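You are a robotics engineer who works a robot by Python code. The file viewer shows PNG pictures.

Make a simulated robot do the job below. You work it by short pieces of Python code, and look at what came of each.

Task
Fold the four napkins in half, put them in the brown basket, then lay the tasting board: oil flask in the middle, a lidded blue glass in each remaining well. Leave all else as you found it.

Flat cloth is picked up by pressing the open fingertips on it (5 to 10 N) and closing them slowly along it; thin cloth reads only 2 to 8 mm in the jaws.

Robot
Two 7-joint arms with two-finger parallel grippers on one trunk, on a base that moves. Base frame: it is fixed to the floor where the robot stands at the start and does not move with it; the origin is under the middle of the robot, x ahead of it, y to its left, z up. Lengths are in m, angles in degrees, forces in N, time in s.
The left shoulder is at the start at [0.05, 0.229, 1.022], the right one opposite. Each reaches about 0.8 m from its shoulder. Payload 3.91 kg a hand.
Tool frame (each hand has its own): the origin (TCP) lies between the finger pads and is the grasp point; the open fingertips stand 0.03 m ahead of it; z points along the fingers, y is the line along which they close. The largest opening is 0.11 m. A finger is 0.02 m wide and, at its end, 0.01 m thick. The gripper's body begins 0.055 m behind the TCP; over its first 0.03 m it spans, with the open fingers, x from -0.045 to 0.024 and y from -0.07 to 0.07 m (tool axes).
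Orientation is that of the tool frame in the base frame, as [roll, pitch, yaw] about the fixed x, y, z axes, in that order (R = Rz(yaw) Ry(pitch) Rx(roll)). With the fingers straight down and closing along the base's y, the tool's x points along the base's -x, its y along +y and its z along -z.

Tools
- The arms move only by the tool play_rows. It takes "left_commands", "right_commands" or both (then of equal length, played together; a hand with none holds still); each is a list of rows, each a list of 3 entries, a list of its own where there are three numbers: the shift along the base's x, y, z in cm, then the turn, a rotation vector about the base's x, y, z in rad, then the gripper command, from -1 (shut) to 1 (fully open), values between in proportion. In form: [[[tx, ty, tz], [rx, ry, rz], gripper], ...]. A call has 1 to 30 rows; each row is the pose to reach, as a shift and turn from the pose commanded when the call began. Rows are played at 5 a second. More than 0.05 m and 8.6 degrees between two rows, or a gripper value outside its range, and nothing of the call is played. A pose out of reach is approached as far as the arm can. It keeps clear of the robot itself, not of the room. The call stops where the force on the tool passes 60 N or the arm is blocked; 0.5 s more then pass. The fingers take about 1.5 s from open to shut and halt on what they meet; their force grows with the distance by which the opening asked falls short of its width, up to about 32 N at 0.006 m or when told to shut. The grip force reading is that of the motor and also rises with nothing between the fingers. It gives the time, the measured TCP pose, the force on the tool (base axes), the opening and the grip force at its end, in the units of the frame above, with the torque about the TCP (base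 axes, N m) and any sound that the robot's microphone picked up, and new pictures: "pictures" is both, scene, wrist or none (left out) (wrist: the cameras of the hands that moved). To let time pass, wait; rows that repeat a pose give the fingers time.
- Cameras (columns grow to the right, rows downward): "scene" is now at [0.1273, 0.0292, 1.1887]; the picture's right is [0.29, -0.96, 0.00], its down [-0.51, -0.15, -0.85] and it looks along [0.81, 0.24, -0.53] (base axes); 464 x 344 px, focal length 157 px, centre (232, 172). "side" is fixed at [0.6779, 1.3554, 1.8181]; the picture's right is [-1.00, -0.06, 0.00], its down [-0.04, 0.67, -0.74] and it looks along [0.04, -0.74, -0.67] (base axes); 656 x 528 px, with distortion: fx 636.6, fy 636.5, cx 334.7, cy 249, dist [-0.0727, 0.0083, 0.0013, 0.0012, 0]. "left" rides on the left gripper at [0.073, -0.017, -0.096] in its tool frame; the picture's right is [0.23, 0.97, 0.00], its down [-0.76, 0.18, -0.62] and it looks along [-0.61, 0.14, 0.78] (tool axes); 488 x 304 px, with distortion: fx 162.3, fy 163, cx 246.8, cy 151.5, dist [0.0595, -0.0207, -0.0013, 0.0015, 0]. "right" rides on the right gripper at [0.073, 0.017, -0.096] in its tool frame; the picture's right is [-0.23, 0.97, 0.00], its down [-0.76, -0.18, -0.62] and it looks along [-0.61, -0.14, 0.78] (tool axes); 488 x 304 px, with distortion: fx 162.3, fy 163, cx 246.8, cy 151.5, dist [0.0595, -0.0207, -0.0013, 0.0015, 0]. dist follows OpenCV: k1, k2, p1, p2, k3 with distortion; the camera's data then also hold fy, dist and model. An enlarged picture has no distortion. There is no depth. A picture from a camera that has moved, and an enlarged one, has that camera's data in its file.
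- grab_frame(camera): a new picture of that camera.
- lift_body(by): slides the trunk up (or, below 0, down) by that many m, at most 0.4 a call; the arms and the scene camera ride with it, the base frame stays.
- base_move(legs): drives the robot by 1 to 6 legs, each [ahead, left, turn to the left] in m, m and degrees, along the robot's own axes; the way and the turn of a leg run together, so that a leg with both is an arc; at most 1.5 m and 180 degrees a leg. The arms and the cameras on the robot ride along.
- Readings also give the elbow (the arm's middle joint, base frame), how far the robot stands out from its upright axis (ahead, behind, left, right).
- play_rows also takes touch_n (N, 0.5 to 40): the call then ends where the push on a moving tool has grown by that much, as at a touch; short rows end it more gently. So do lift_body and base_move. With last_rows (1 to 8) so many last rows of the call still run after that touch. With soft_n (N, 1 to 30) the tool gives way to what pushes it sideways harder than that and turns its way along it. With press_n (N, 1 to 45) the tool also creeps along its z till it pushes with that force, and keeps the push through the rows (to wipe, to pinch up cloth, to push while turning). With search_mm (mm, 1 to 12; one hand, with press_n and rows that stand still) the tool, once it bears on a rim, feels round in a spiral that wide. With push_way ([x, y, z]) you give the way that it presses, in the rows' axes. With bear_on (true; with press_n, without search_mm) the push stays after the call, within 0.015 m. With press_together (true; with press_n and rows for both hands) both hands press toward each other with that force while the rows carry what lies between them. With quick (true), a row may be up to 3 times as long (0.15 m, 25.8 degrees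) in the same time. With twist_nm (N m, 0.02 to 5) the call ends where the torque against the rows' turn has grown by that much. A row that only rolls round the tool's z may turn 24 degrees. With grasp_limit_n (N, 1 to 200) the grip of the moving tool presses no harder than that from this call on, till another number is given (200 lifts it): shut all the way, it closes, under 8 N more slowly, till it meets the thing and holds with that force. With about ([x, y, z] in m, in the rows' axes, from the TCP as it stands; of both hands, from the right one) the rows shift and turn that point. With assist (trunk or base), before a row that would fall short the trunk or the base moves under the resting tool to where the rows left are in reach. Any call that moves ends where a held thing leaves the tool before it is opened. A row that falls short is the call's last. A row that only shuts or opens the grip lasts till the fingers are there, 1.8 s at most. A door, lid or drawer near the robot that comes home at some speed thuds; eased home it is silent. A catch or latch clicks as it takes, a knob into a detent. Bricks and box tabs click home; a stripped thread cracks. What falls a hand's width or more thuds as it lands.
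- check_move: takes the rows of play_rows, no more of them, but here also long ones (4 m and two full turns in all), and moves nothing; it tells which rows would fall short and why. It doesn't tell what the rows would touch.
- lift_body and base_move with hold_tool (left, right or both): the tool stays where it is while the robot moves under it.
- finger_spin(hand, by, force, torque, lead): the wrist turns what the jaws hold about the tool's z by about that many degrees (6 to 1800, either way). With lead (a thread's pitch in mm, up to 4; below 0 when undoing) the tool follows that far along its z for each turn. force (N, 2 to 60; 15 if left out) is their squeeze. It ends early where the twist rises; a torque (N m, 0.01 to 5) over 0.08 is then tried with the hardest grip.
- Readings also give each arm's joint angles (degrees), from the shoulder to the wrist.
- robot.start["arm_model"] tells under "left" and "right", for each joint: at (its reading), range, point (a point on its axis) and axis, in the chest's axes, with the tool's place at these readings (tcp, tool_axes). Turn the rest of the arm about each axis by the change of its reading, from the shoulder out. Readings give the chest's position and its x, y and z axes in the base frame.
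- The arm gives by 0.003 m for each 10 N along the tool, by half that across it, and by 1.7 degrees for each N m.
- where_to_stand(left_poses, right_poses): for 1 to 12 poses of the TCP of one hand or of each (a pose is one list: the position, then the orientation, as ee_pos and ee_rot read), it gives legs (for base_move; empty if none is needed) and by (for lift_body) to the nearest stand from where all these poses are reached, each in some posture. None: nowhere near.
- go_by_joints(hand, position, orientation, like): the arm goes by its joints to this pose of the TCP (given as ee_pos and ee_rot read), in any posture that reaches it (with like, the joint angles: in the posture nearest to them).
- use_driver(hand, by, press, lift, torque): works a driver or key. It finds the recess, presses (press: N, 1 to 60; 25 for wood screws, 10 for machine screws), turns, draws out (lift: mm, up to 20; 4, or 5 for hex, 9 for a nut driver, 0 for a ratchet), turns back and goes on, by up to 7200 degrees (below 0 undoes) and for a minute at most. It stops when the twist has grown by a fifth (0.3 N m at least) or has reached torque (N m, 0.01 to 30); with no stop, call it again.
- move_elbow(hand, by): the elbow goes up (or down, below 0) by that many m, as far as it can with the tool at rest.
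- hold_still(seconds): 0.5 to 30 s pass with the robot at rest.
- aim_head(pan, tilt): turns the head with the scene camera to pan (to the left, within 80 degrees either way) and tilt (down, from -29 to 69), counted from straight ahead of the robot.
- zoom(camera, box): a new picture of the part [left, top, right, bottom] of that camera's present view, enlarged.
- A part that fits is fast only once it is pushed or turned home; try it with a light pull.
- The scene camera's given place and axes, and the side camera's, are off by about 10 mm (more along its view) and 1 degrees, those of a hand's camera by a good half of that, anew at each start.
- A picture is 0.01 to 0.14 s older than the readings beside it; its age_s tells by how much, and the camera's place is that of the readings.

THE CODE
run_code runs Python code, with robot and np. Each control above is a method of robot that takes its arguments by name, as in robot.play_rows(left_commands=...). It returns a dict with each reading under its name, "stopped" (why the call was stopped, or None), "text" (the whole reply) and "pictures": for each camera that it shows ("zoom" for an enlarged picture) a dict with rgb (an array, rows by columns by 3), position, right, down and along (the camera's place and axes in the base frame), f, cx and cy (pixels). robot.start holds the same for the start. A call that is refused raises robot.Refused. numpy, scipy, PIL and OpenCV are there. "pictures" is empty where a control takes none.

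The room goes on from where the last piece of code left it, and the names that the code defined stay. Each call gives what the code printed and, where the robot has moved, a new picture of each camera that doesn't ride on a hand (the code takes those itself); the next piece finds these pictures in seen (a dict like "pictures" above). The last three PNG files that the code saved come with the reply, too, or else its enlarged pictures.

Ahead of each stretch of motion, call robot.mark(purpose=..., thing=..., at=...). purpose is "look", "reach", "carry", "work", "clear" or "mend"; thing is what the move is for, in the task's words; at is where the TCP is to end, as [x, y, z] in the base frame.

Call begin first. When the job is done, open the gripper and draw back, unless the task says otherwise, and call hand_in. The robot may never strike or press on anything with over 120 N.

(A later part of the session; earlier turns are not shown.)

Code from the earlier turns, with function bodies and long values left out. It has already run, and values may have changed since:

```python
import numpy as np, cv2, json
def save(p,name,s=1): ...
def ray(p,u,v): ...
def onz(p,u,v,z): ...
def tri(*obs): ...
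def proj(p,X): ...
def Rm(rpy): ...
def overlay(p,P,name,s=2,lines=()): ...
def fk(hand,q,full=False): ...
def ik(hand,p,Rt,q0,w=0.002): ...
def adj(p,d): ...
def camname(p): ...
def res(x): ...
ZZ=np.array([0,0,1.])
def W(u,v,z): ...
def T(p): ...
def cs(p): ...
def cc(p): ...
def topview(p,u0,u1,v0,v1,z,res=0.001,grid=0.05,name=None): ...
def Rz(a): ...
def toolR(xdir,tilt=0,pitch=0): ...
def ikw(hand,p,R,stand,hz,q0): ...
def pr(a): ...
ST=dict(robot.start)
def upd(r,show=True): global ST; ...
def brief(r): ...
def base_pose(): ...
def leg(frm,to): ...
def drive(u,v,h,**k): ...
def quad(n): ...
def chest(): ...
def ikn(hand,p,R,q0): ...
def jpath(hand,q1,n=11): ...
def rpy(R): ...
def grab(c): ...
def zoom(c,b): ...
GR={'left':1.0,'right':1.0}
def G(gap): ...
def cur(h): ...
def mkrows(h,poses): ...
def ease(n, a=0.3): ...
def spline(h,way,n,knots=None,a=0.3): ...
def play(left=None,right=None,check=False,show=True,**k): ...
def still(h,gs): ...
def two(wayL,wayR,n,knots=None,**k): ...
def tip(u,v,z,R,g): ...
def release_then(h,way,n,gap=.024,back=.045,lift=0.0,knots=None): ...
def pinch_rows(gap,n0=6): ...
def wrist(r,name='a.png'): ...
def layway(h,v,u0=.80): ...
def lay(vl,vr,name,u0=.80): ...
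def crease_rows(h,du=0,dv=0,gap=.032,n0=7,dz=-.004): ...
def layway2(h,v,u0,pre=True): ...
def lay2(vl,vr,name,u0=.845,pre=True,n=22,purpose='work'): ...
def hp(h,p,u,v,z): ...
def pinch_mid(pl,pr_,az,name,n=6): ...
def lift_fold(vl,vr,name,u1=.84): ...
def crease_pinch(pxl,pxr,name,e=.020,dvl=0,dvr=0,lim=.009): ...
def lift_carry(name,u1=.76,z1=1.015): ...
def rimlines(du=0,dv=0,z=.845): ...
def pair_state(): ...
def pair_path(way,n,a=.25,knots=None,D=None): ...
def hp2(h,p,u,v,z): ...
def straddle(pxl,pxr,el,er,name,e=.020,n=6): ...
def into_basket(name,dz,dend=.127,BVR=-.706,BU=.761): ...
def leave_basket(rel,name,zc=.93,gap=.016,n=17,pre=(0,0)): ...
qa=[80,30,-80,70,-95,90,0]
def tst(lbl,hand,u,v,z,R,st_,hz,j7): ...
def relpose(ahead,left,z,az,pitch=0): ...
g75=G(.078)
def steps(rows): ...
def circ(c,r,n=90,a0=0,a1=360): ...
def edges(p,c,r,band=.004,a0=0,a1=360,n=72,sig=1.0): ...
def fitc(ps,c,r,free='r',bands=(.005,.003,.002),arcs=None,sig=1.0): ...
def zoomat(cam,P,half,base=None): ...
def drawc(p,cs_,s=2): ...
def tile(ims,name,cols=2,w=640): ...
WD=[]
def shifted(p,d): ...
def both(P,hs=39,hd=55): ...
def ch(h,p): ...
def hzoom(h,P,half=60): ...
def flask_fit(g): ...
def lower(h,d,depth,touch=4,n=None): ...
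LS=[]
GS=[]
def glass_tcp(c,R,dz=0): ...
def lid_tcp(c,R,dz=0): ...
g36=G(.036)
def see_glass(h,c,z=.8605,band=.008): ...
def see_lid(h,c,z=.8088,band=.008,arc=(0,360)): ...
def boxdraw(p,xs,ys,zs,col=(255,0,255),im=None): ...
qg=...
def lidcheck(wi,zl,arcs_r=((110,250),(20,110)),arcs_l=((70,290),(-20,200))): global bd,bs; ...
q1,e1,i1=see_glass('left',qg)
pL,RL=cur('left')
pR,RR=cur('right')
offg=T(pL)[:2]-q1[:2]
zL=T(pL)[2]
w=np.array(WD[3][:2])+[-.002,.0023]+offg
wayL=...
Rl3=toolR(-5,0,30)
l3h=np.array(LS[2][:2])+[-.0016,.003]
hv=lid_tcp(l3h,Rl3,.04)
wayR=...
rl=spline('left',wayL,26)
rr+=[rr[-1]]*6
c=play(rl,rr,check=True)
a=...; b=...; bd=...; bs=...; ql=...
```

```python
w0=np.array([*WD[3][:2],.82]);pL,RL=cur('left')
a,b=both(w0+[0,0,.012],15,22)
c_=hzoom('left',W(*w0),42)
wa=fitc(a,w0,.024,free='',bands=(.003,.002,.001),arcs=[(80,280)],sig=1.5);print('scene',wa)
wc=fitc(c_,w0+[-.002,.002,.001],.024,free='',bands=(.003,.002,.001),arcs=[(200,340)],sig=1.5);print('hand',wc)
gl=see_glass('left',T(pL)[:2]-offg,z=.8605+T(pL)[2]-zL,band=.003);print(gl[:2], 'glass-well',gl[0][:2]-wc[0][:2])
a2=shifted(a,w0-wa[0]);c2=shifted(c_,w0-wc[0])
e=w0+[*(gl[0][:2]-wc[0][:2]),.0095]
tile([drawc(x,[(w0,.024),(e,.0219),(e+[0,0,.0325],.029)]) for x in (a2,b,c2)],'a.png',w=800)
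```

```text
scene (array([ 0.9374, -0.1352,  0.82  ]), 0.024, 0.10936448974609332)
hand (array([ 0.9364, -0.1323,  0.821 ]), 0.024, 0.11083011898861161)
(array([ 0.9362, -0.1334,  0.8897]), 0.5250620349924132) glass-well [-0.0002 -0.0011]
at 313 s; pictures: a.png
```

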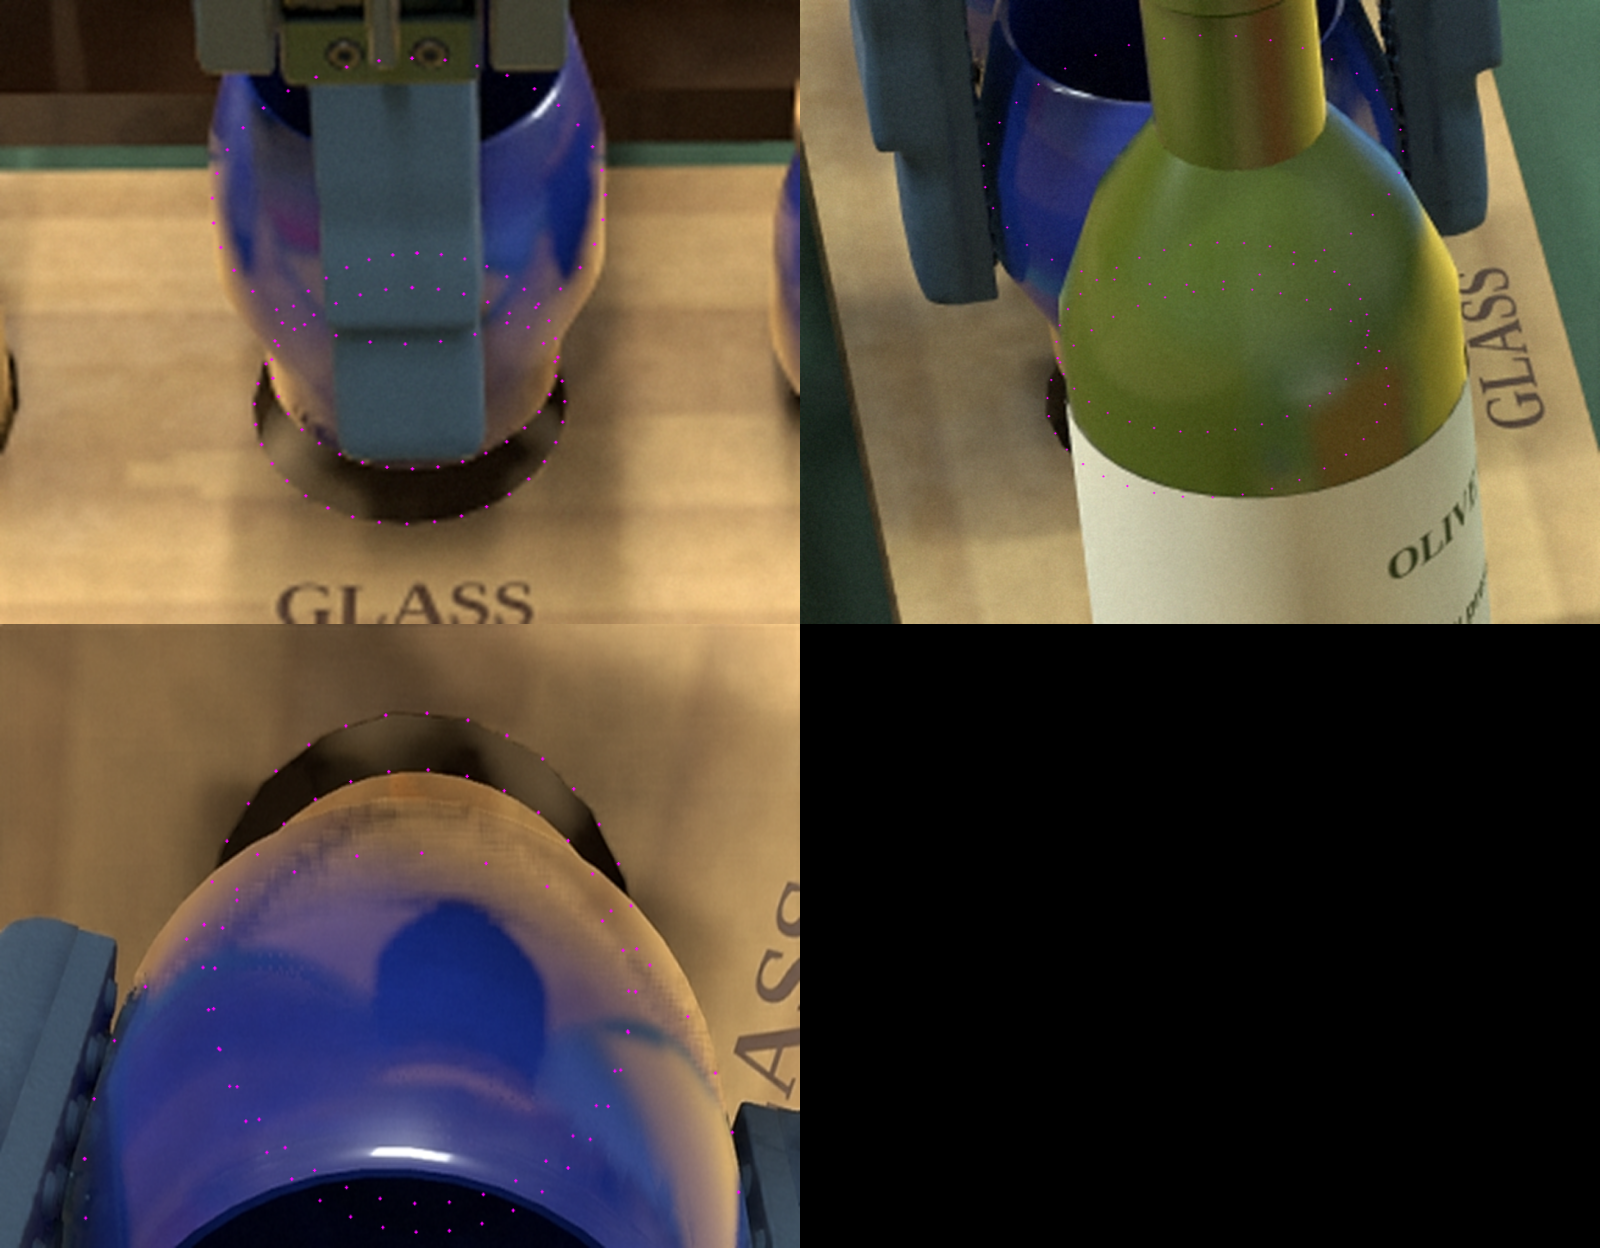

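```python
r=lower('left',(-.0002,.0005),.021,touch=4)
print(T(cur('left')[0])[2]-zL)
bs=grab('scene');bd=grab('side');a,b=both([*WD[3][:2],.87],30,40);tile([a['rgb'],b['rgb']],'a.png',w=800)
```

```text
t=315.2 stop=stopped in row 7 (left hand): the force on the tool changed by as much as was asked; the commanded pose now lies on the row's line, as far along as the tool got
 left T=[ 0.937  -0.1326  0.8622] F=[-0.1 -0.3  0.4] gap=0.0569 gf=9.3 q=[  76    2  -80   48 -107   88  -45]
 right T=[ 0.9521 -0.5906  0.8879] F=[0.1 0.2 0. ] gap=0.0358 gf=0.0 q=[  85   61  -99   78 -104   49   28]
  > left joints allow a turn about the tool's z of: [120.0, -220.0]
  > stops so far: 1
  > stopped in row 7 (left hand): the force on the tool changed by as much as was asked; the commanded pose now lies on the row's line, as far along as the tool got
sank 0.01650000000000007
0.011699999999999933
at 315 s; pictures: scene, side, a.png
```

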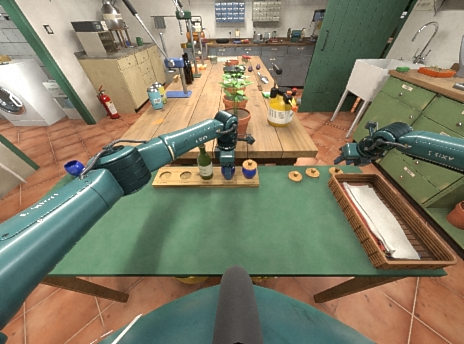

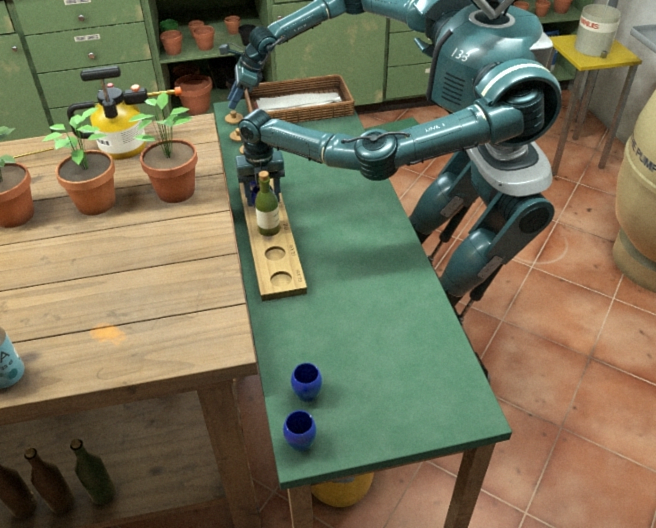

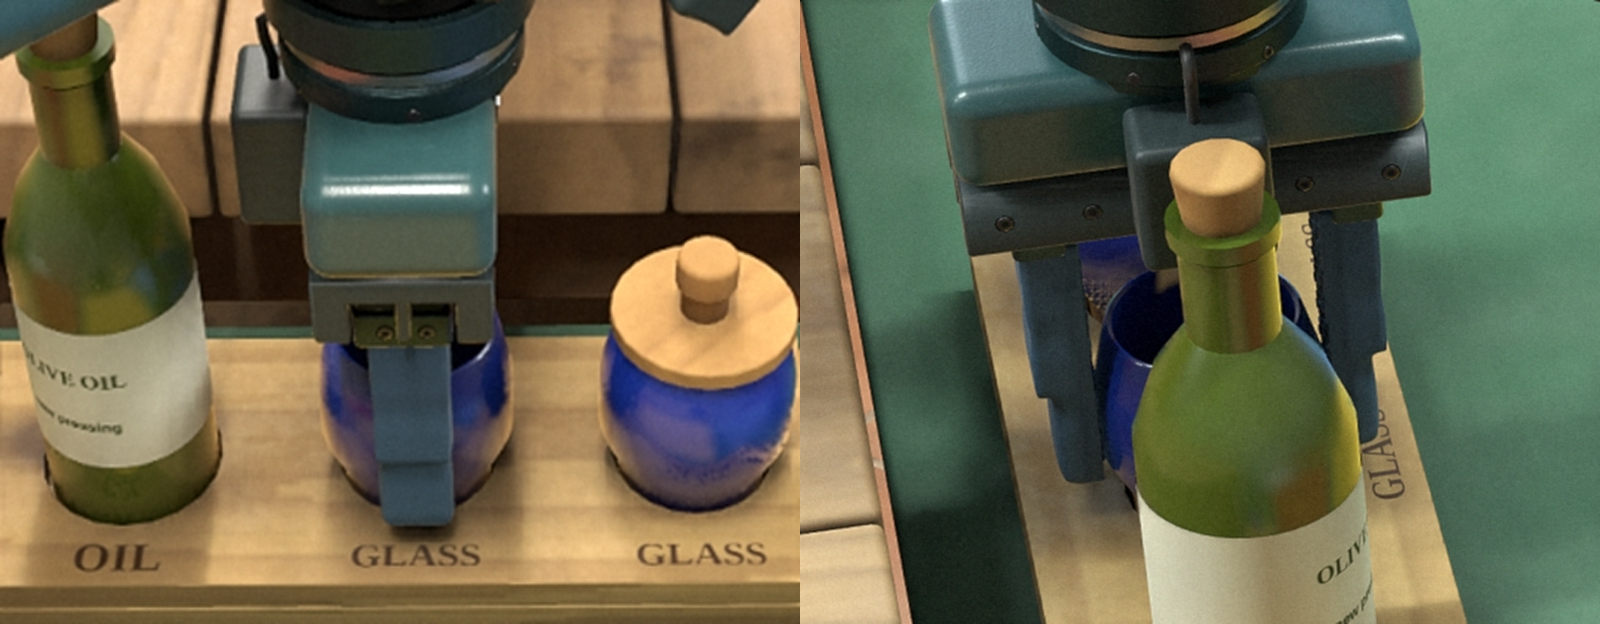

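```python
pL,RL=cur('left');pR,RR=cur('right')
Rg2=toolR(22,0,25)
g2h=np.array(GS[1][:2])+[-.0035,.0018]
hov=glass_tcp(g2h,Rg2,.052)
GR['left']=g75
wayL=[(pL+ZZ*.05,RL,g75),(W(.875,-.13,.945),toolR(-86,0,2),g75),(W(.815,-.02,.955),toolR(-62,0,9),g75),(W(.84,.22,.945),toolR(-15,0,20),g75),(hov+W(-.015,-.02,.018),toolR(18,0,25),g75),(hov,Rg2,g75)]
tR=lid_tcp(ql,Rl3)
rl=still('left',[g75])+spline('left',wayL,28);rr=still('right',[g36])+spline('right',[(tR,Rl3,g36)],9);rr+=[rr[-1]]*(len(rl)-len(rr));print(steps(rl),steps(rr))
c=play(rl,rr,check=True)
c2=play(rl[-1:]+[(glass_tcp(g2h,Rg2),Rg2,g75),(glass_tcp(WD[1],toolR(-40,0,25),.012),toolR(-40,0,25),g75)],check=True)
```

```text
(np.float64(0.0387069016226724), np.float64(6.463063966213305)) (np.float64(0.005568160406147098), np.float64(0.06304303599001619))
every row is in reach
every row is in reach
at 315 s; pictures: scene, side
```

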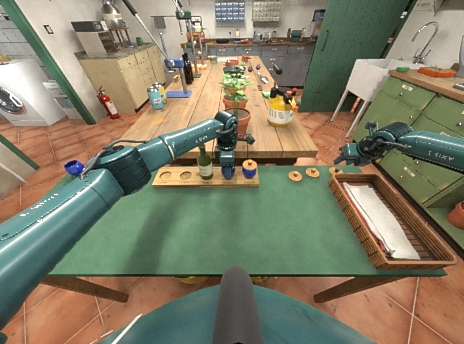

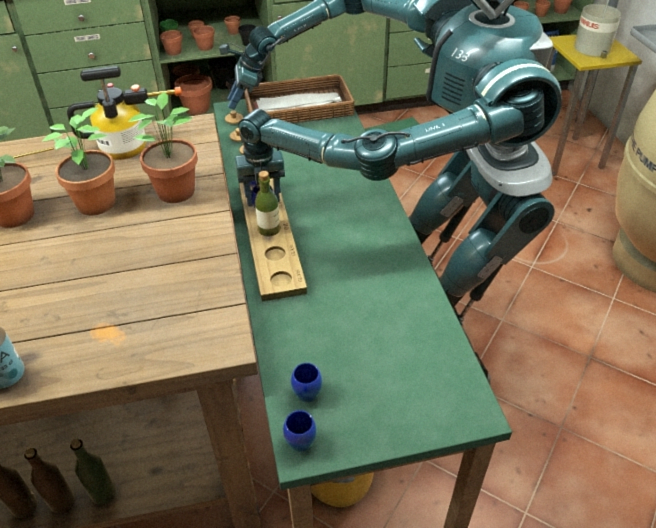

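```python
robot.mark(purpose="reach", thing="blue glass", at=[float(x) for x in hov])
r=play(rl,rr,pictures='wrist');wrist(r)
qg,e1,i1=see_glass('left',g2h);q2,e2,i2=see_lid('right',ql,band=.004)
print(qg,e1,q2,e2);tile([i1,i2],'b.png')
```

```text
t=321.8 stop=None
 left T=[0.9277 0.4153 0.9007] F=[ 0.2 -0.1 -0.4] gap=0.0780 gf=0.1 q=[  62   62  -58   59 -112   66   18]
 right T=[ 0.9531 -0.5896  0.8482] F=[-0.1  0.2  0. ] gap=0.0358 gf=0.0 q=[  80   59 -100   75 -106   44   30]
  > left joints allow a turn about the tool's z of: [190.0, -160.0]
  > right joints allow a turn about the tool's z of: [140.0, -200.0]
  > stops so far: 1
[0.9346 0.4174 0.8615] 0.05587477451367631 [ 0.964  -0.5915  0.8138] 0.1793086470771657
at 322 s; pictures: scene, side, a.png, b.png
```

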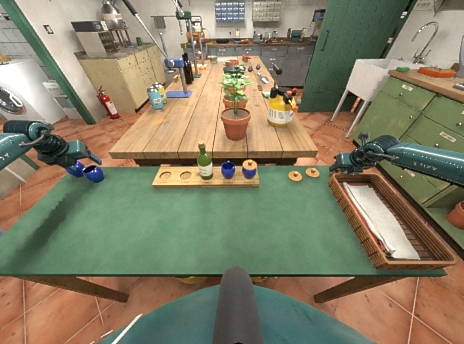

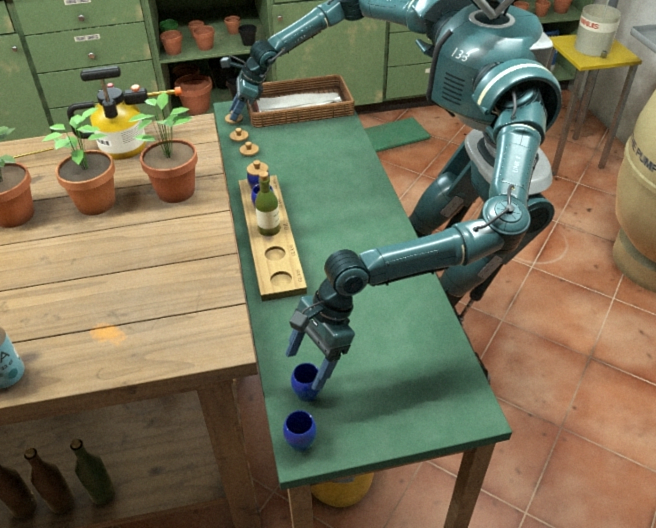

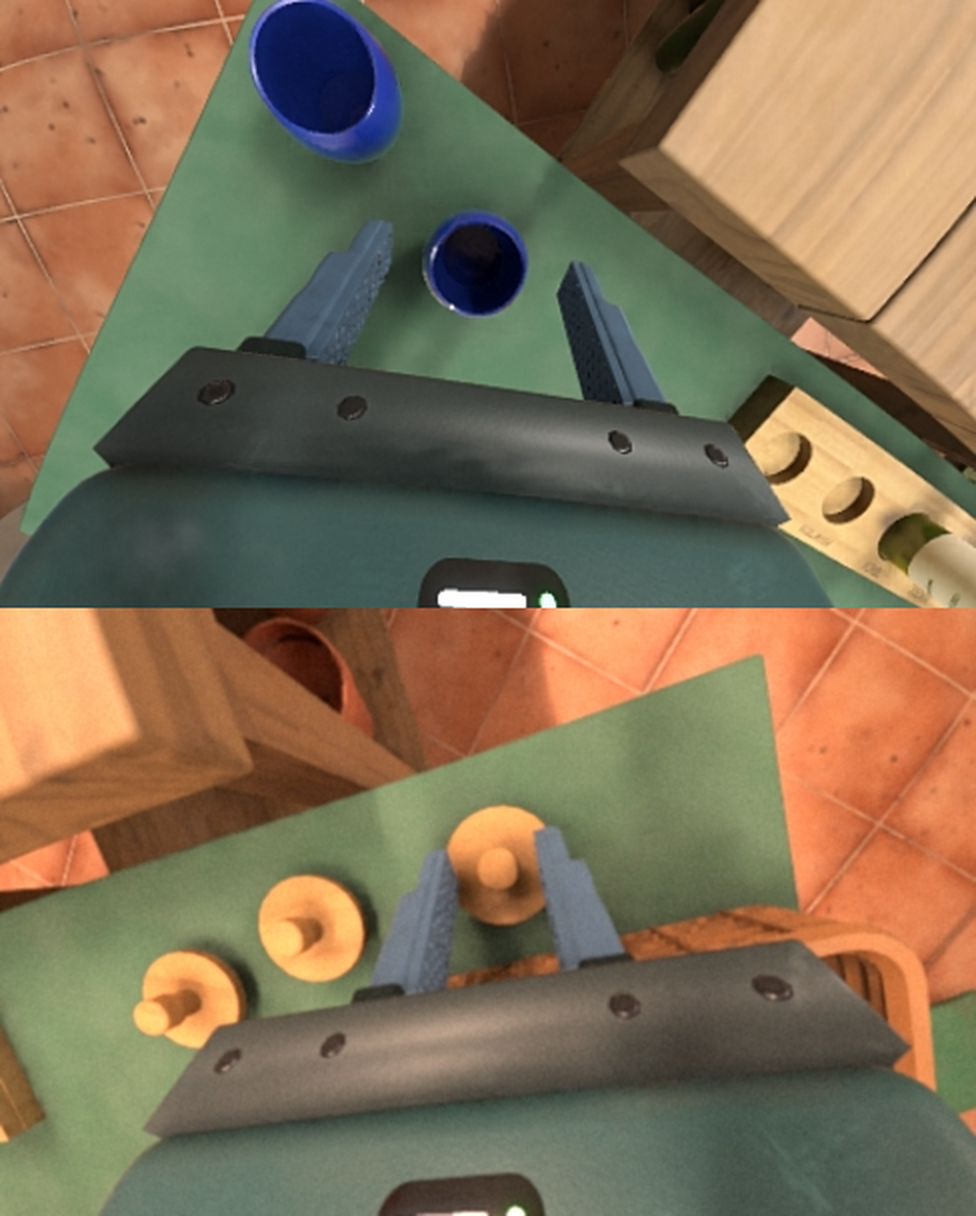

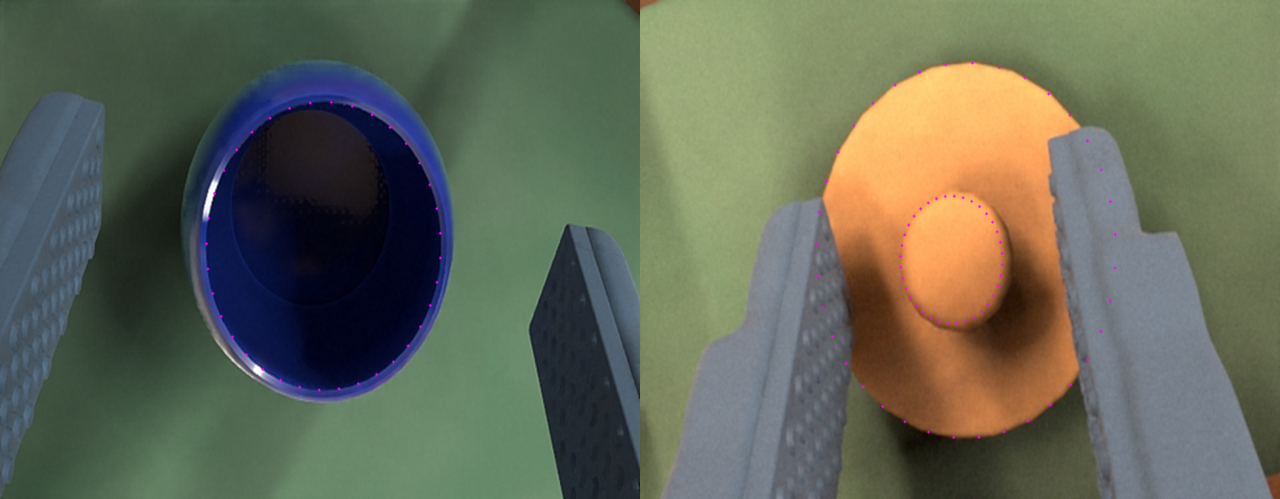

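```python
tL=glass_tcp(qg,Rg2)
robot.mark(purpose="reach", thing="lid and blue glass", at=[float(x) for x in tL])
r=play(spline('left',[(tL,Rg2,g75)],8),still('right',[-1]*8),grasp_limit_n=12)
q2,e2,i2=see_lid('right',ql,band=.004);pR,RR=cur('right');zR=T(pR)[2]
def rot2(x,a): a=np.radians(a);return np.array([x[0]*np.cos(a)-x[1]*np.sin(a),x[0]*np.sin(a)+x[1]*np.cos(a)])
Rp=toolR(47,0,30);o=rot2(T(pR)[:2]-q2[:2],52);print(q2,e2,o)
tR=W(*(np.array(WD[3][:2])+[-.0014,-.0008]+o),zR+.081)
wayR=[(pR+ZZ*.03,RR,-1),(W(.925,-.52,.925),toolR(5,0,30),-1),(W(.875,-.33,.95),toolR(26,0,30),-1),(W(.875,-.21,.95),toolR(40,0,30),-1),(tR+W(-.012,-.008,.008),Rp,-1),(tR,Rp,-1)]
rr=spline('right',wayR,22);print(steps(rr))
c=play(right=rr,check=True)
if 'every row is in reach' in c['text'] and .014<ST['right_finger_gap']<.02:
    robot.mark(purpose="carry", thing="lid", at=[float(x) for x in tR])
    r=play(right=rr)
    d=lidcheck(3,.8088+T(cur('right')[0])[2]-zR,arcs_r=((110,250),(-10,60)))
```

```text
t=323.9 stop=None
 left T=[0.9283 0.4141 0.8487] F=[ 0.2 -0.2  0.1] gap=0.0780 gf=0.0 q=[  58   59  -58   56 -112   60   18]
 right T=[ 0.9531 -0.5897  0.8485] F=[-0.   0.3 -0.1] gap=0.0168 gf=9.4 q=[  80   59 -100   75 -106   44   30]
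  > left joints allow a turn about the tool's z of: [190.0, -160.0]
  > right joints allow a turn about the tool's z of: [140.0, -200.0]
  > stops so far: 1
[ 0.9641 -0.5898  0.8138] 0.1240338658930317 [-0.0069 -0.0086]
(np.float64(0.03475114535746345), np.float64(3.5617444914228975))
every row is in reach
t=328.8 stop=None
 left T=[0.9283 0.4142 0.849 ] F=[ 0.2  0.3 -0.1] gap=0.0780 gf=0.1 q=[  58   59  -58   56 -112   60   18]
 right T=[ 0.9295 -0.1444  0.9296] F=[ 0.1  0.1 -0.1] gap=0.0168 gf=9.6 q=[  87   19  -95   81 -101   55   18]
  > right joints allow a turn about the tool's z of: [160.0, -190.0]
  > stops so far: 1
rim (array([ 0.9371, -0.1354,  0.8727]), 0.0225, 0.23776076612520153) (array([ 0.9389, -0.1351,  0.8727]), 0.0225, 0.12985045831519212) 
lid underside - rim [ 0.0002 -0.0004  0.0145] 0.13968940866314686
at 329 s; pictures: scene, side, a.png
```

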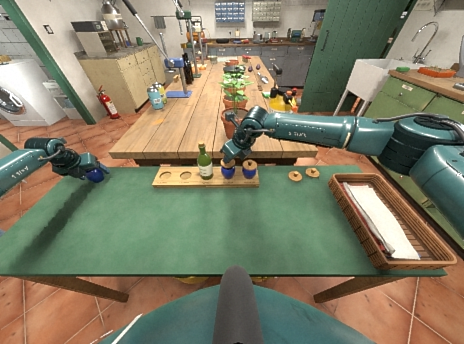

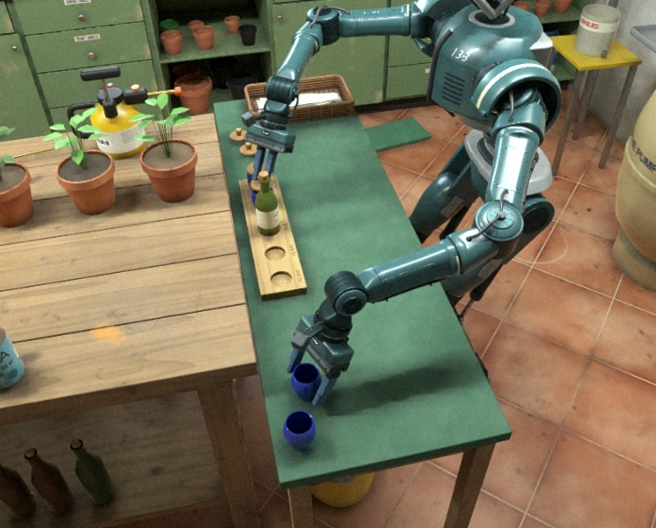

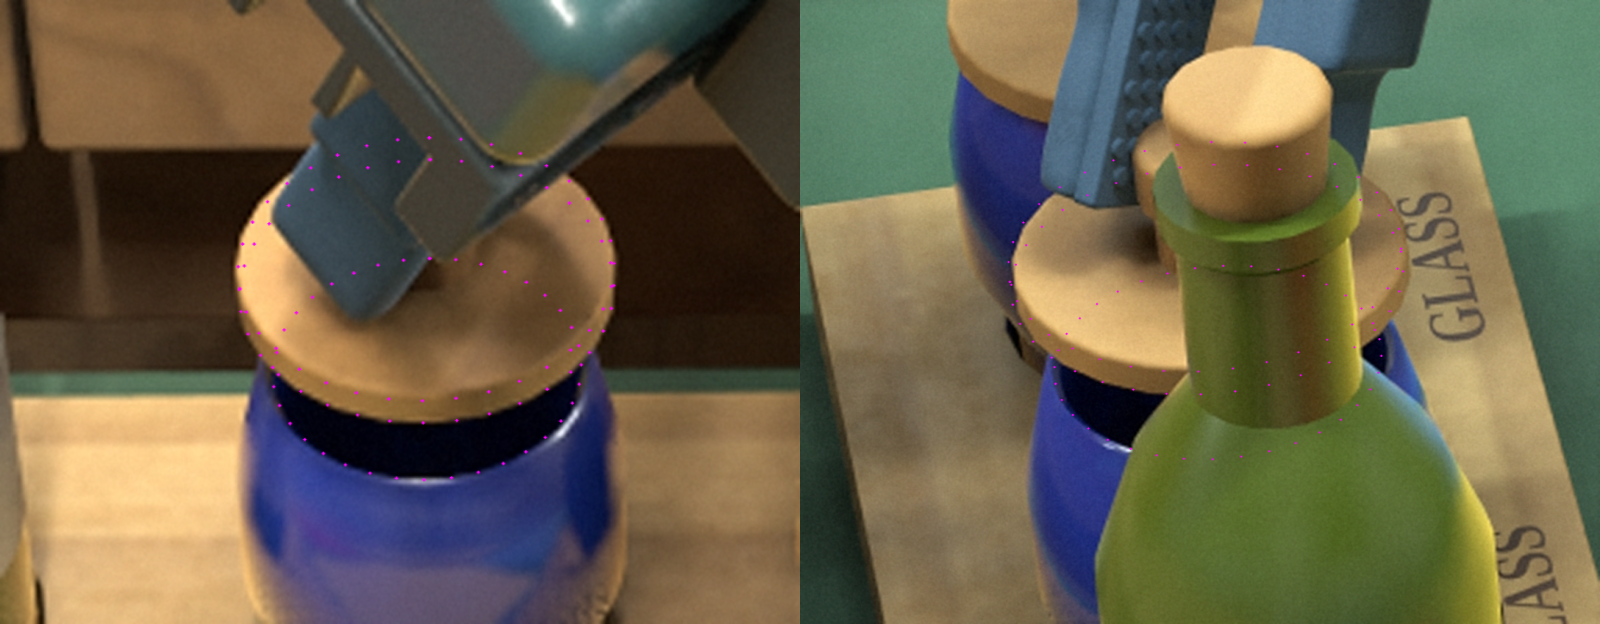

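```python
r=lower('right',(-.0002,.0003),.017,touch=3)
bs=grab('scene');bd=grab('side');a,b=both([*WD[3][:2],.87],20,26);tile([a['rgb'],b['rgb']],'a.png',w=800)
print(qa)
for S in ((.355,.03,0),(.355,.0,0)):
  print(S)
  for az,pi in ((-25,30),(-15,30),(90,0)):
    tst(f'w2 az{az} p{pi}','right',.928,.045,.916,toolR(az,0,pi),S,1.141,0)
  for az,pi in ((0,30),(25,30)):
    tst(f'w1 az{az} p{pi}','right',.928,.122,.916,toolR(az,0,pi),S,1.141,0)
  for az,pi in ((-25,30),(-5,30)):
    tst(f'lid1 az{az} p{pi}','right',.931,-.41,.8485,toolR(az,0,pi),S,1.141,0)
  tst('g1','left',.96,.512,.849,toolR(20,0,25),S,1.141,0)
  tst('w1','left',.93,.13,.861,toolR(-30,0,25),S,1.141,0)
```

```text
t=330.8 stop=stopped in row 6 (right hand): the force on the tool changed by as much as was asked; the commanded pose now lies on the row's line, as far along as the tool got
 left T=[0.9282 0.4141 0.8489] F=[0.2 0.2 0.1] gap=0.0780 gf=0.0 q=[  58   59  -58   56 -112   60   18]
 right T=[ 0.9299 -0.1443  0.9154] F=[-0.2 -0.1  0.3] gap=0.0168 gf=9.6 q=[  86   18  -96   80 -102   54   18]
  > right joints allow a turn about the tool's z of: [160.0, -190.0]
  > stops so far: 1
  > stopped in row 6 (right hand): the force on the tool changed by as much as was asked; the commanded pose now lies on the row's line, as far along as the tool got
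sank 0.01419999999999999
[80, 30, -80, 70, -95, 90, 0]
(0.355, 0.03, 0)
   w2 az-25 p30 right [  77    1  -82   69 -135   93   91] e=0.000 0.0 [ 0.71 -0.18  1.07]
   w2 az-15 p30 right [  76    4  -81   74 -136   90   82] e=0.000 0.0 [ 0.71 -0.2   1.07]
   w2 az90 p0 right [ 84  -3 -85  45 -98  90 -42] e=0.000 0.0 [ 0.71 -0.16  1.11]
   w1 az0 p30 right [  78   -5  -84   64 -132   81   71] e=0.000 0.0 [ 0.71 -0.15  1.08]
   w1 az25 p30 right [  76    1  -81   70 -127   71   45] e=0.000 0.0 [ 0.71 -0.19  1.07]
   lid1 az-25 p30 right [  64   60  -75   81 -126   60   54] e=0.000 0.0 [ 0.56 -0.46  1.07]
   lid1 az-5 p30 right [  64   63  -77   80 -113   51   28] e=0.000 0.0 [ 0.55 -0.47  1.08]
   g1 left [  69   55  -78   62 -111   58   32] e=0.000 0.0 [0.59 0.5  1.08]
   w1 left [  69   30  -79   85 -118   66   25] e=0.000 0.0 [0.67 0.4  1.05]
(0.355, 0.0, 0)
   w2 az-25 p30 right [  78   -5  -84   63 -134   92   91] e=0.000 0.0 [ 0.71 -0.18  1.08]
   w2 az-15 p30 right [  77   -1  -83   68 -135   89   83] e=0.000 0.0 [ 0.71 -0.2   1.07]
   w2 az90 p0 right [ 84 -10 -85  37 -98  89 -44] e=0.000 0.0 [ 0.71 -0.16  1.11]
   w1 az0 p30 right [  79  -12  -85   56 -131   79   70] e=0.000 0.0 [ 0.7  -0.15  1.09]
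   w1 az25 p30 right [  77   -4  -83   64 -126   70   45] e=0.000 0.0 [ 0.71 -0.19  1.08]
   lid1 az-25 p30 right [  63   58  -75   84 -129   64   59] e=0.000 0.0 [ 0.57 -0.48  1.06]
   lid1 az-5 p30 right [  64   61  -76   83 -117   53   33] e=0.000 0.0 [ 0.56 -0.49  1.07]
   g1 left [  69   55  -78   56 -108   57   25] e=0.000 0.0 [0.59 0.47 1.08]
   w1 left [  69   35  -78   87 -117   65   23] e=0.000 0.0 [0.65 0.39 1.05]
at 331 s; pictures: scene, side, a.png
```

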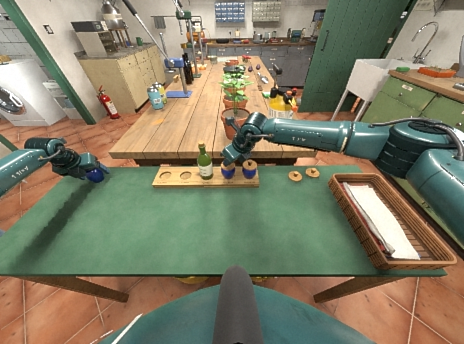

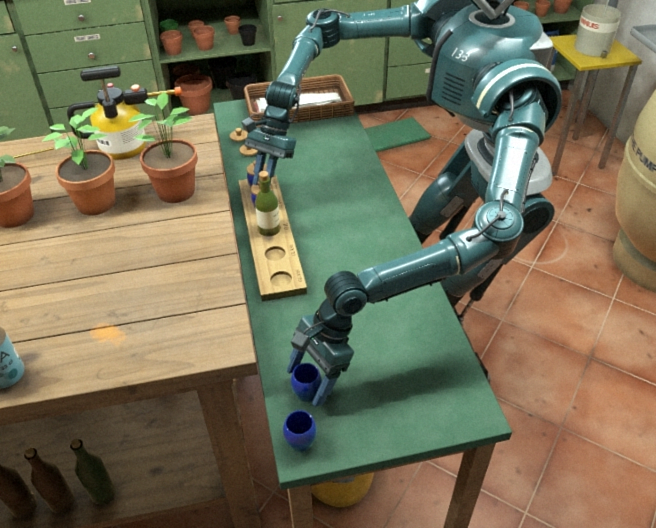

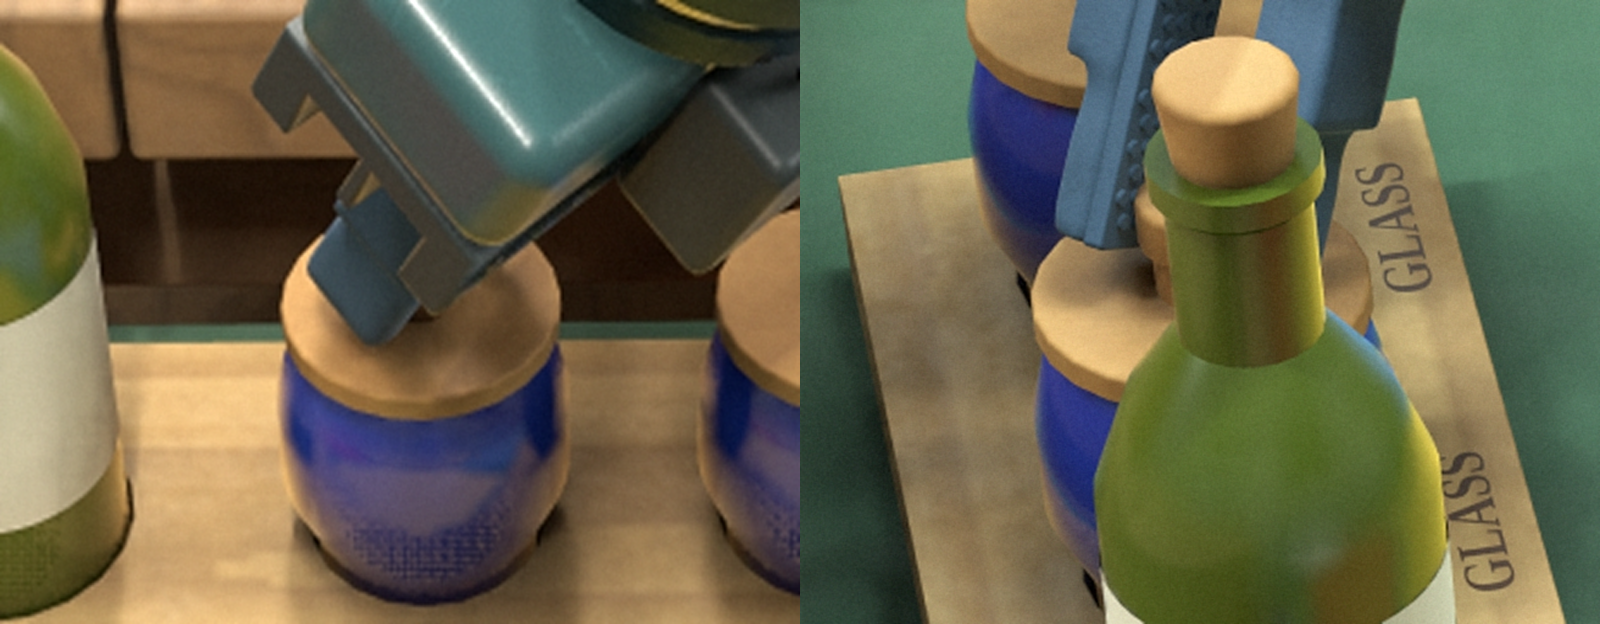

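```python
m=robot.start['arm_model']['right']
print({k:(v if k!='joints' else [j['range'] for j in v]) for k,v in m.items()} if isinstance(m,dict) else m)
S1=(.3555,-.1547,0)
tst('lid2 v','right',.96,-.49,.8515,toolR(90),S1,1.141,0)
tst('lid2 p30','right',.95,-.49,.8485,toolR(0,0,30),S1,1.141,0)
tst('g1 S1','left',.96,.512,.849,toolR(35,0,35),S1,1.141,0)
```

```text
{'at': [0.95, 118.15, 9.39, 106.95, -59.82, 90.62, -160.48], 'range': [[-66.0, 170.0], [-23.0, 147.0], [-147.0, 147.0], [2.0, 144.0], [-164.0, 164.0], [-115.0, 115.0], [-172.0, 172.0]], 'point': [[0.05, -0.1646, 0.0], [0.05, -0.229, 0.0], [0.0493, -0.311, 0.0439], [0.0672, -0.5008, 0.1494], [0.1634, -0.4855, 0.1609], [0.3559, -0.418, 0.1641], [0.3561, -0.4176, 0.1091]], 'axis': [[0.0, -1.0, 0.0], [-0.9999, 0.0, -0.0167], [-0.0079, -0.8817, 0.4717], [-0.1776, 0.4655, 0.8671], [0.9436, 0.3307, 0.0157], [-0.3308, 0.9437, 0.0054], [0.0029, 0.0067, -1.0]], 'slides': [False, False, False, False, False, False, False], 'tcp': [0.3565, -0.4167, -0.0259], 'tool_axes': [[-1.0, 0.0036, -0.0029], [0.0036, 1.0, 0.0068], [0.0029, 0.0067, -1.0]]}
   lid2 v right [ 77  34 -84  48 -97  82 -76] e=0.000 0.0 [ 0.67 -0.54  1.08]
   lid2 p30 right [  64   53  -75   84 -122   57   36] e=0.000 0.0 [ 0.59 -0.62  1.06]
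   g1 S1 left [ 72  41 -76   8 -94  42   0] e=0.002 0.1 [0.64 0.27 1.07]
at 331 s; pictures: none, as the robot has not moved
```

```python
robot.mark(purpose="reach", thing="blue glass", at=[float(x) for x in cur('left')[0]])
r=play(still('left',[-1]*3),still('right',[g36]*3),grasp_limit_n=12)
q1,e1,i1=see_glass('left',qg,band=.004);print(q1,e1)
pL,RL=cur('left');pR,RR=cur('right');offg=rot2(T(pL)[:2]-q1[:2],-62);zL=T(pL)[2];print(offg)
w=np.array(WD[1][:2])+[-.0022,.0022]+offg;Rw2=toolR(-40,0,25)
wayL=[(pL+ZZ*.03,RL,-1),(W(.915,.31,zL+.055),toolR(3,0,25),-1),(W(.92,.15,zL+.055),toolR(-27,0,25),-1),(W(w[0]-.002,w[1]+.015,zL+.04),Rw2,-1),(W(*w,zL+.029),Rw2,-1)]
Rl2=toolR(0,0,30);l2h=np.array(LS[1][:2])+[-.0015,.003];hv=lid_tcp(l2h,Rl2,.04)
wayR=[(pR-RR[:,2]*.025+ZZ*.005,RR,g36),(W(.905,-.22,.96),toolR(38,0,30),g36),(W(.92,-.38,.94),toolR(14,0,30),g36),(hv+ZZ*.015+W(-.006,.02,0),Rl2,g36),(hv,Rl2,g36)]
rl=spline('left',wayL,20);rr=spline('right',wayR,20);print(steps(rl),steps(rr))
c=play(rl,rr,check=True)
if 'every row is in reach' in c['text'] and .05<ST['left_finger_gap']<.062:
    robot.mark(purpose="carry", thing="blue glass", at=[float(x) for x in rl[-1][0]])
    r=play(rl,rr,pictures='wrist');wrist(r)
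    bs=grab('scene');bd=grab('side')
    a,b=both([*WD[1][:2],.83],15,22)
    ql,e,i2=see_lid('right',l2h);print(ql,e)
    tile([a['rgb'],b['rgb'],i1,i2],'b.png',w=800)
```

```text
t=333.3 stop=None
 left T=[0.9282 0.4142 0.8491] F=[ 0.1 -0.1  0.3] gap=0.0576 gf=9.5 q=[  58   59  -58   56 -112   60   18]
 right T=[ 0.9299 -0.1443  0.9154] F=[-0.1  0.  -0.2] gap=0.0358 gf=0.0 q=[  86   18  -96   80 -102   54   18]
  > left joints allow a turn about the tool's z of: [190.0, -160.0]
  > right joints allow a turn about the tool's z of: [160.0, -190.0]
  > stops so far: 1
[0.9345 0.416  0.8615] 0.16302440522526426
[-0.0046  0.0047]
(np.float64(0.032707620276747285), np.float64(4.850252719557759)) (np.float64(0.02722128438788059), np.float64(3.6701883999592777))
every row is in reach
t=337.7 stop=None
 left T=[0.9316 0.0481 0.8779] F=[ 0.1  0.2 -0.7] gap=0.0576 gf=9.9 q=[  61   43  -63   86 -110   70   -3]
 right T=[ 0.9477 -0.4909  0.8882] F=[-0.2  0.2 -0.2] gap=0.0358 gf=0.0 q=[  84   56  -98   88 -113   53   42]
  > left joints allow a turn about the tool's z of: [170.0, -180.0]
  > right joints allow a turn about the tool's z of: [130.0, -220.0]
  > stops so far: 1
[ 0.9599 -0.4906  0.8138] 0.09601607136103772
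at 338 s; pictures: scene, side, a.png, b.png
```

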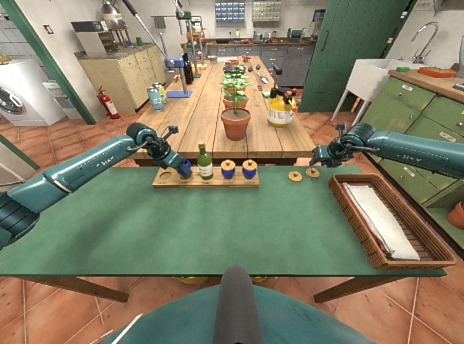

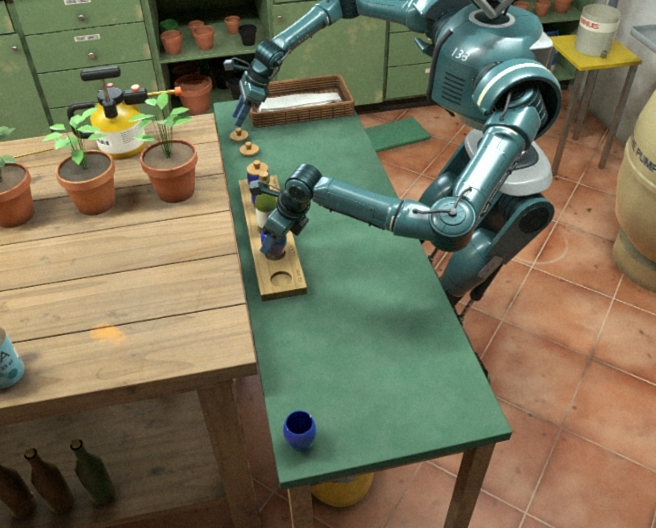

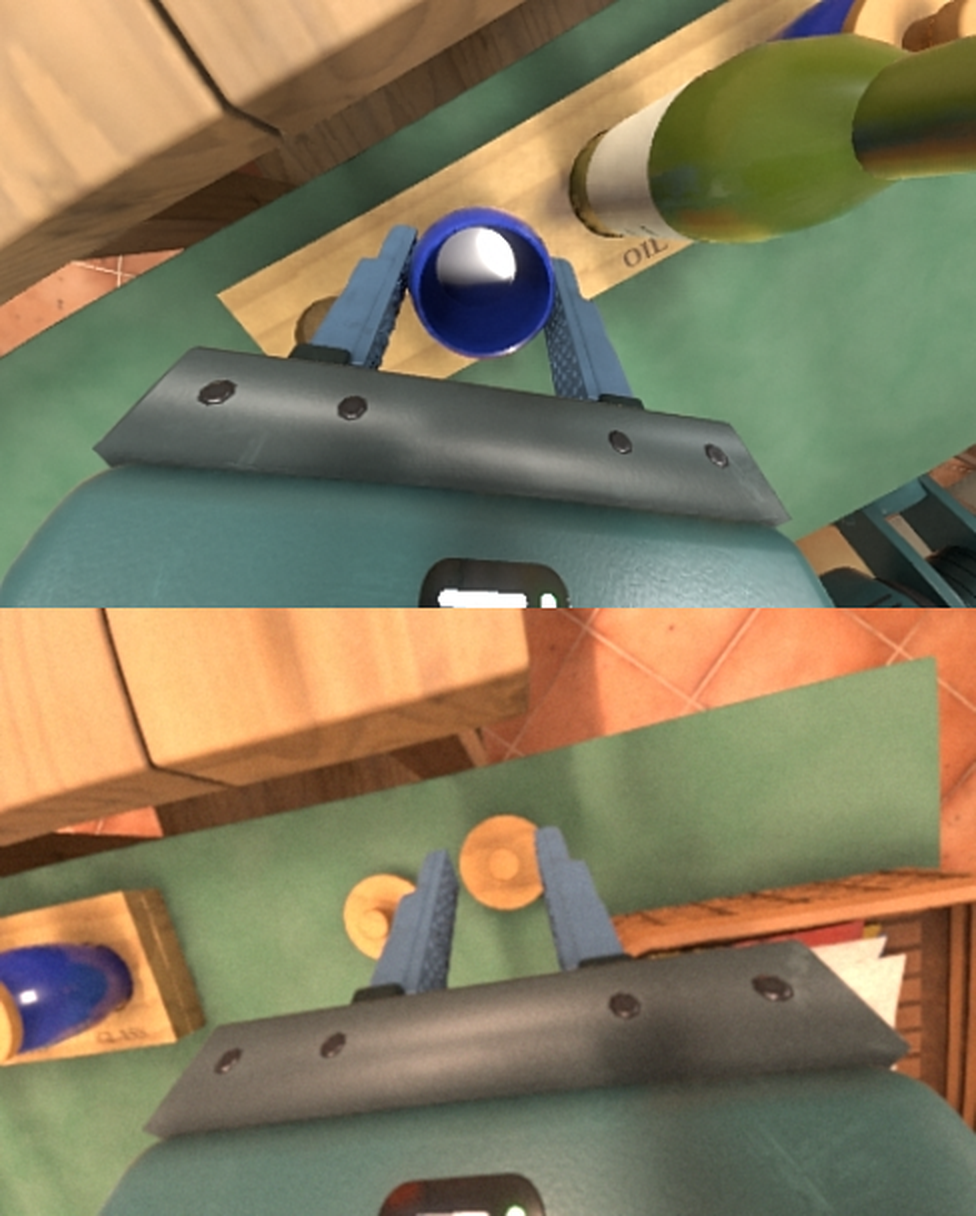

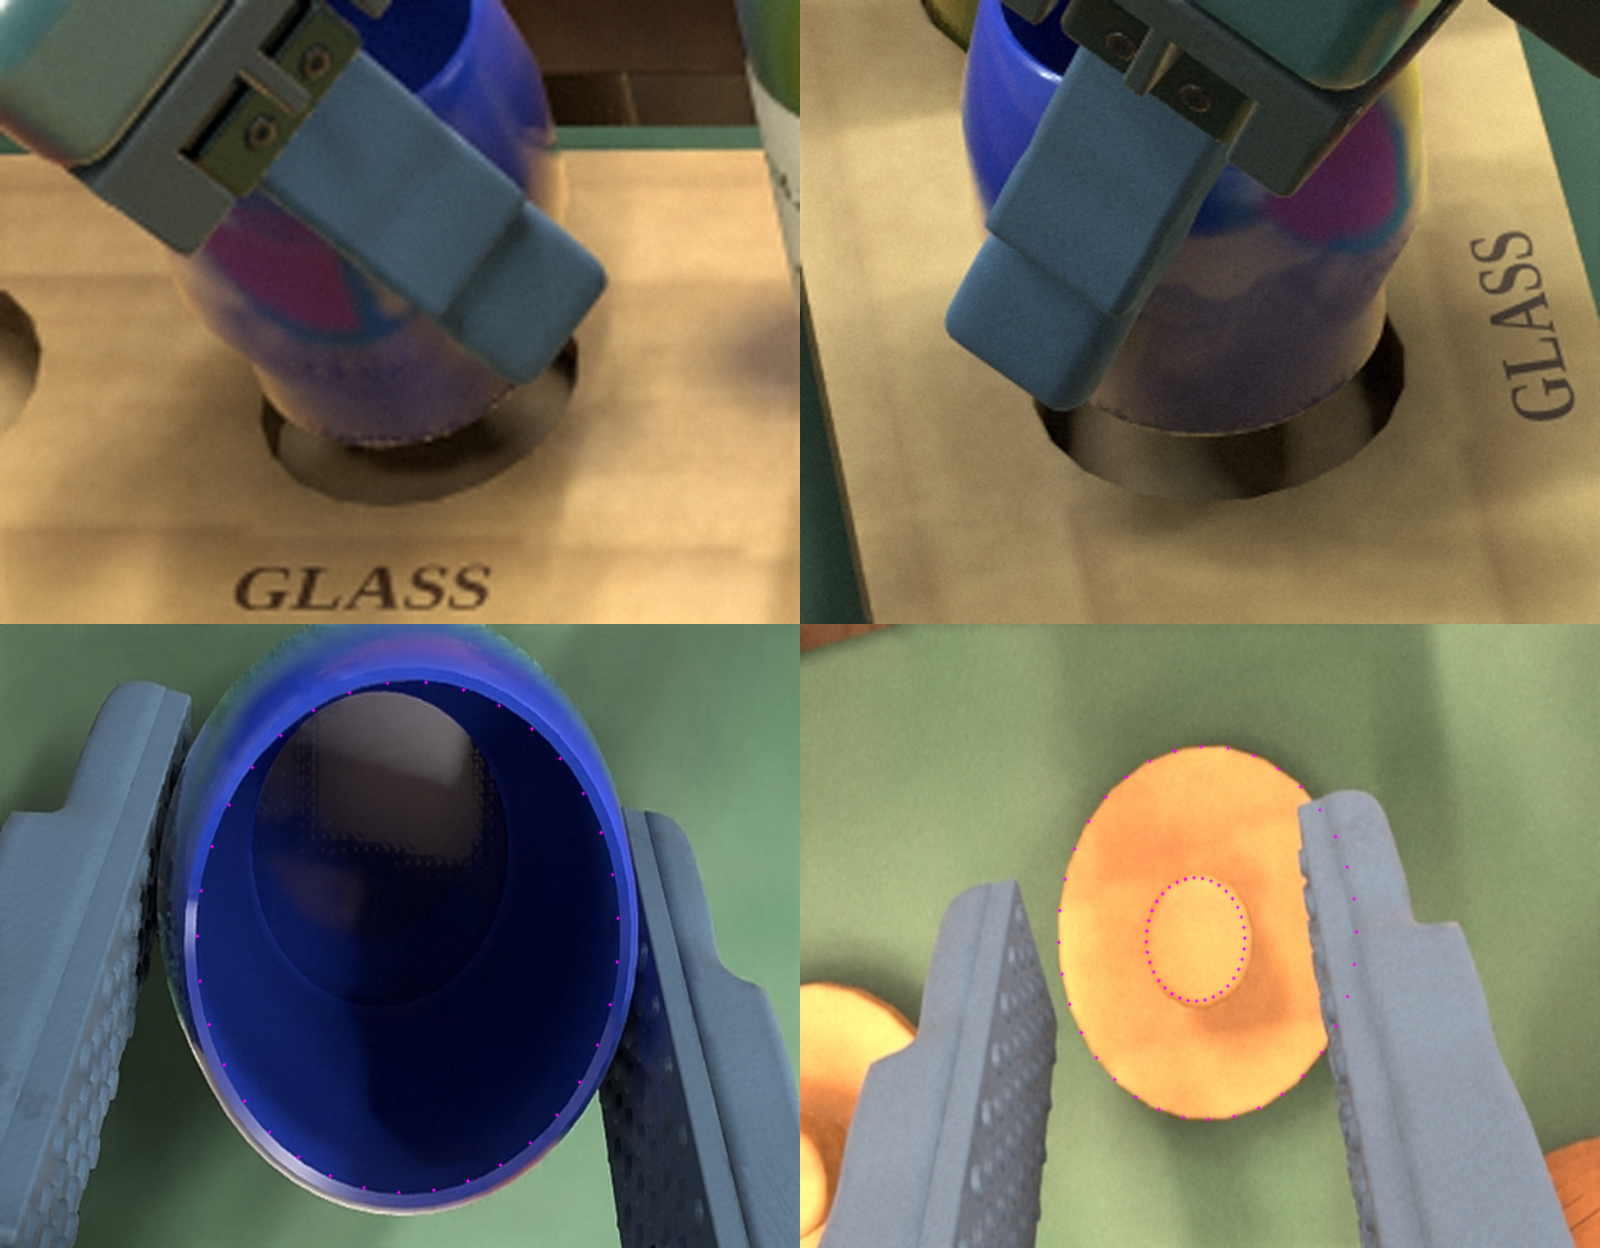

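```python
def footcheck(wi,aw=((100,260),(20,180)),af=((90,200),(50,180))):
    global bs,bd
    bs=grab('scene');bd=grab('side');w0=np.array([*WD[wi][:2],.82]);a,b=both(w0+[0,0,.01],15,22)
    wa=fitc(a,w0,.024,free='',bands=(.003,.002,.001),arcs=[aw[0]],sig=1.5);wb=fitc(b,w0,.024,free='',bands=(.003,.002,.001),arcs=[aw[1]],sig=1.5)
    a2=shifted(a,w0-wa[0]);b2=shifted(b,w0-wb[0])
    ft=fitc([a2,b2],w0+[0,0,.009],.0219,free='z',bands=(.002,.0015,.001),arcs=list(af),sig=1.5);print(wa,wb,'\nfoot-well',ft[0]-w0,ft[2])
    tile([drawc(x,[(w0,.024),(ft[0],ft[1])]) for x in (a2,b2)],'a.png',w=800);return ft[0]-w0
d=footcheck(1)
```

```text
(array([0.938 , 0.0412, 0.82  ]), 0.024, 0.08901809859371279) (array([0.9381, 0.0415, 0.82  ]), 0.024, 0.08003415359129212) 
foot-well [-0.0001  0.      0.0104] 0.18336428862481685
at 338 s; pictures: a.png
```

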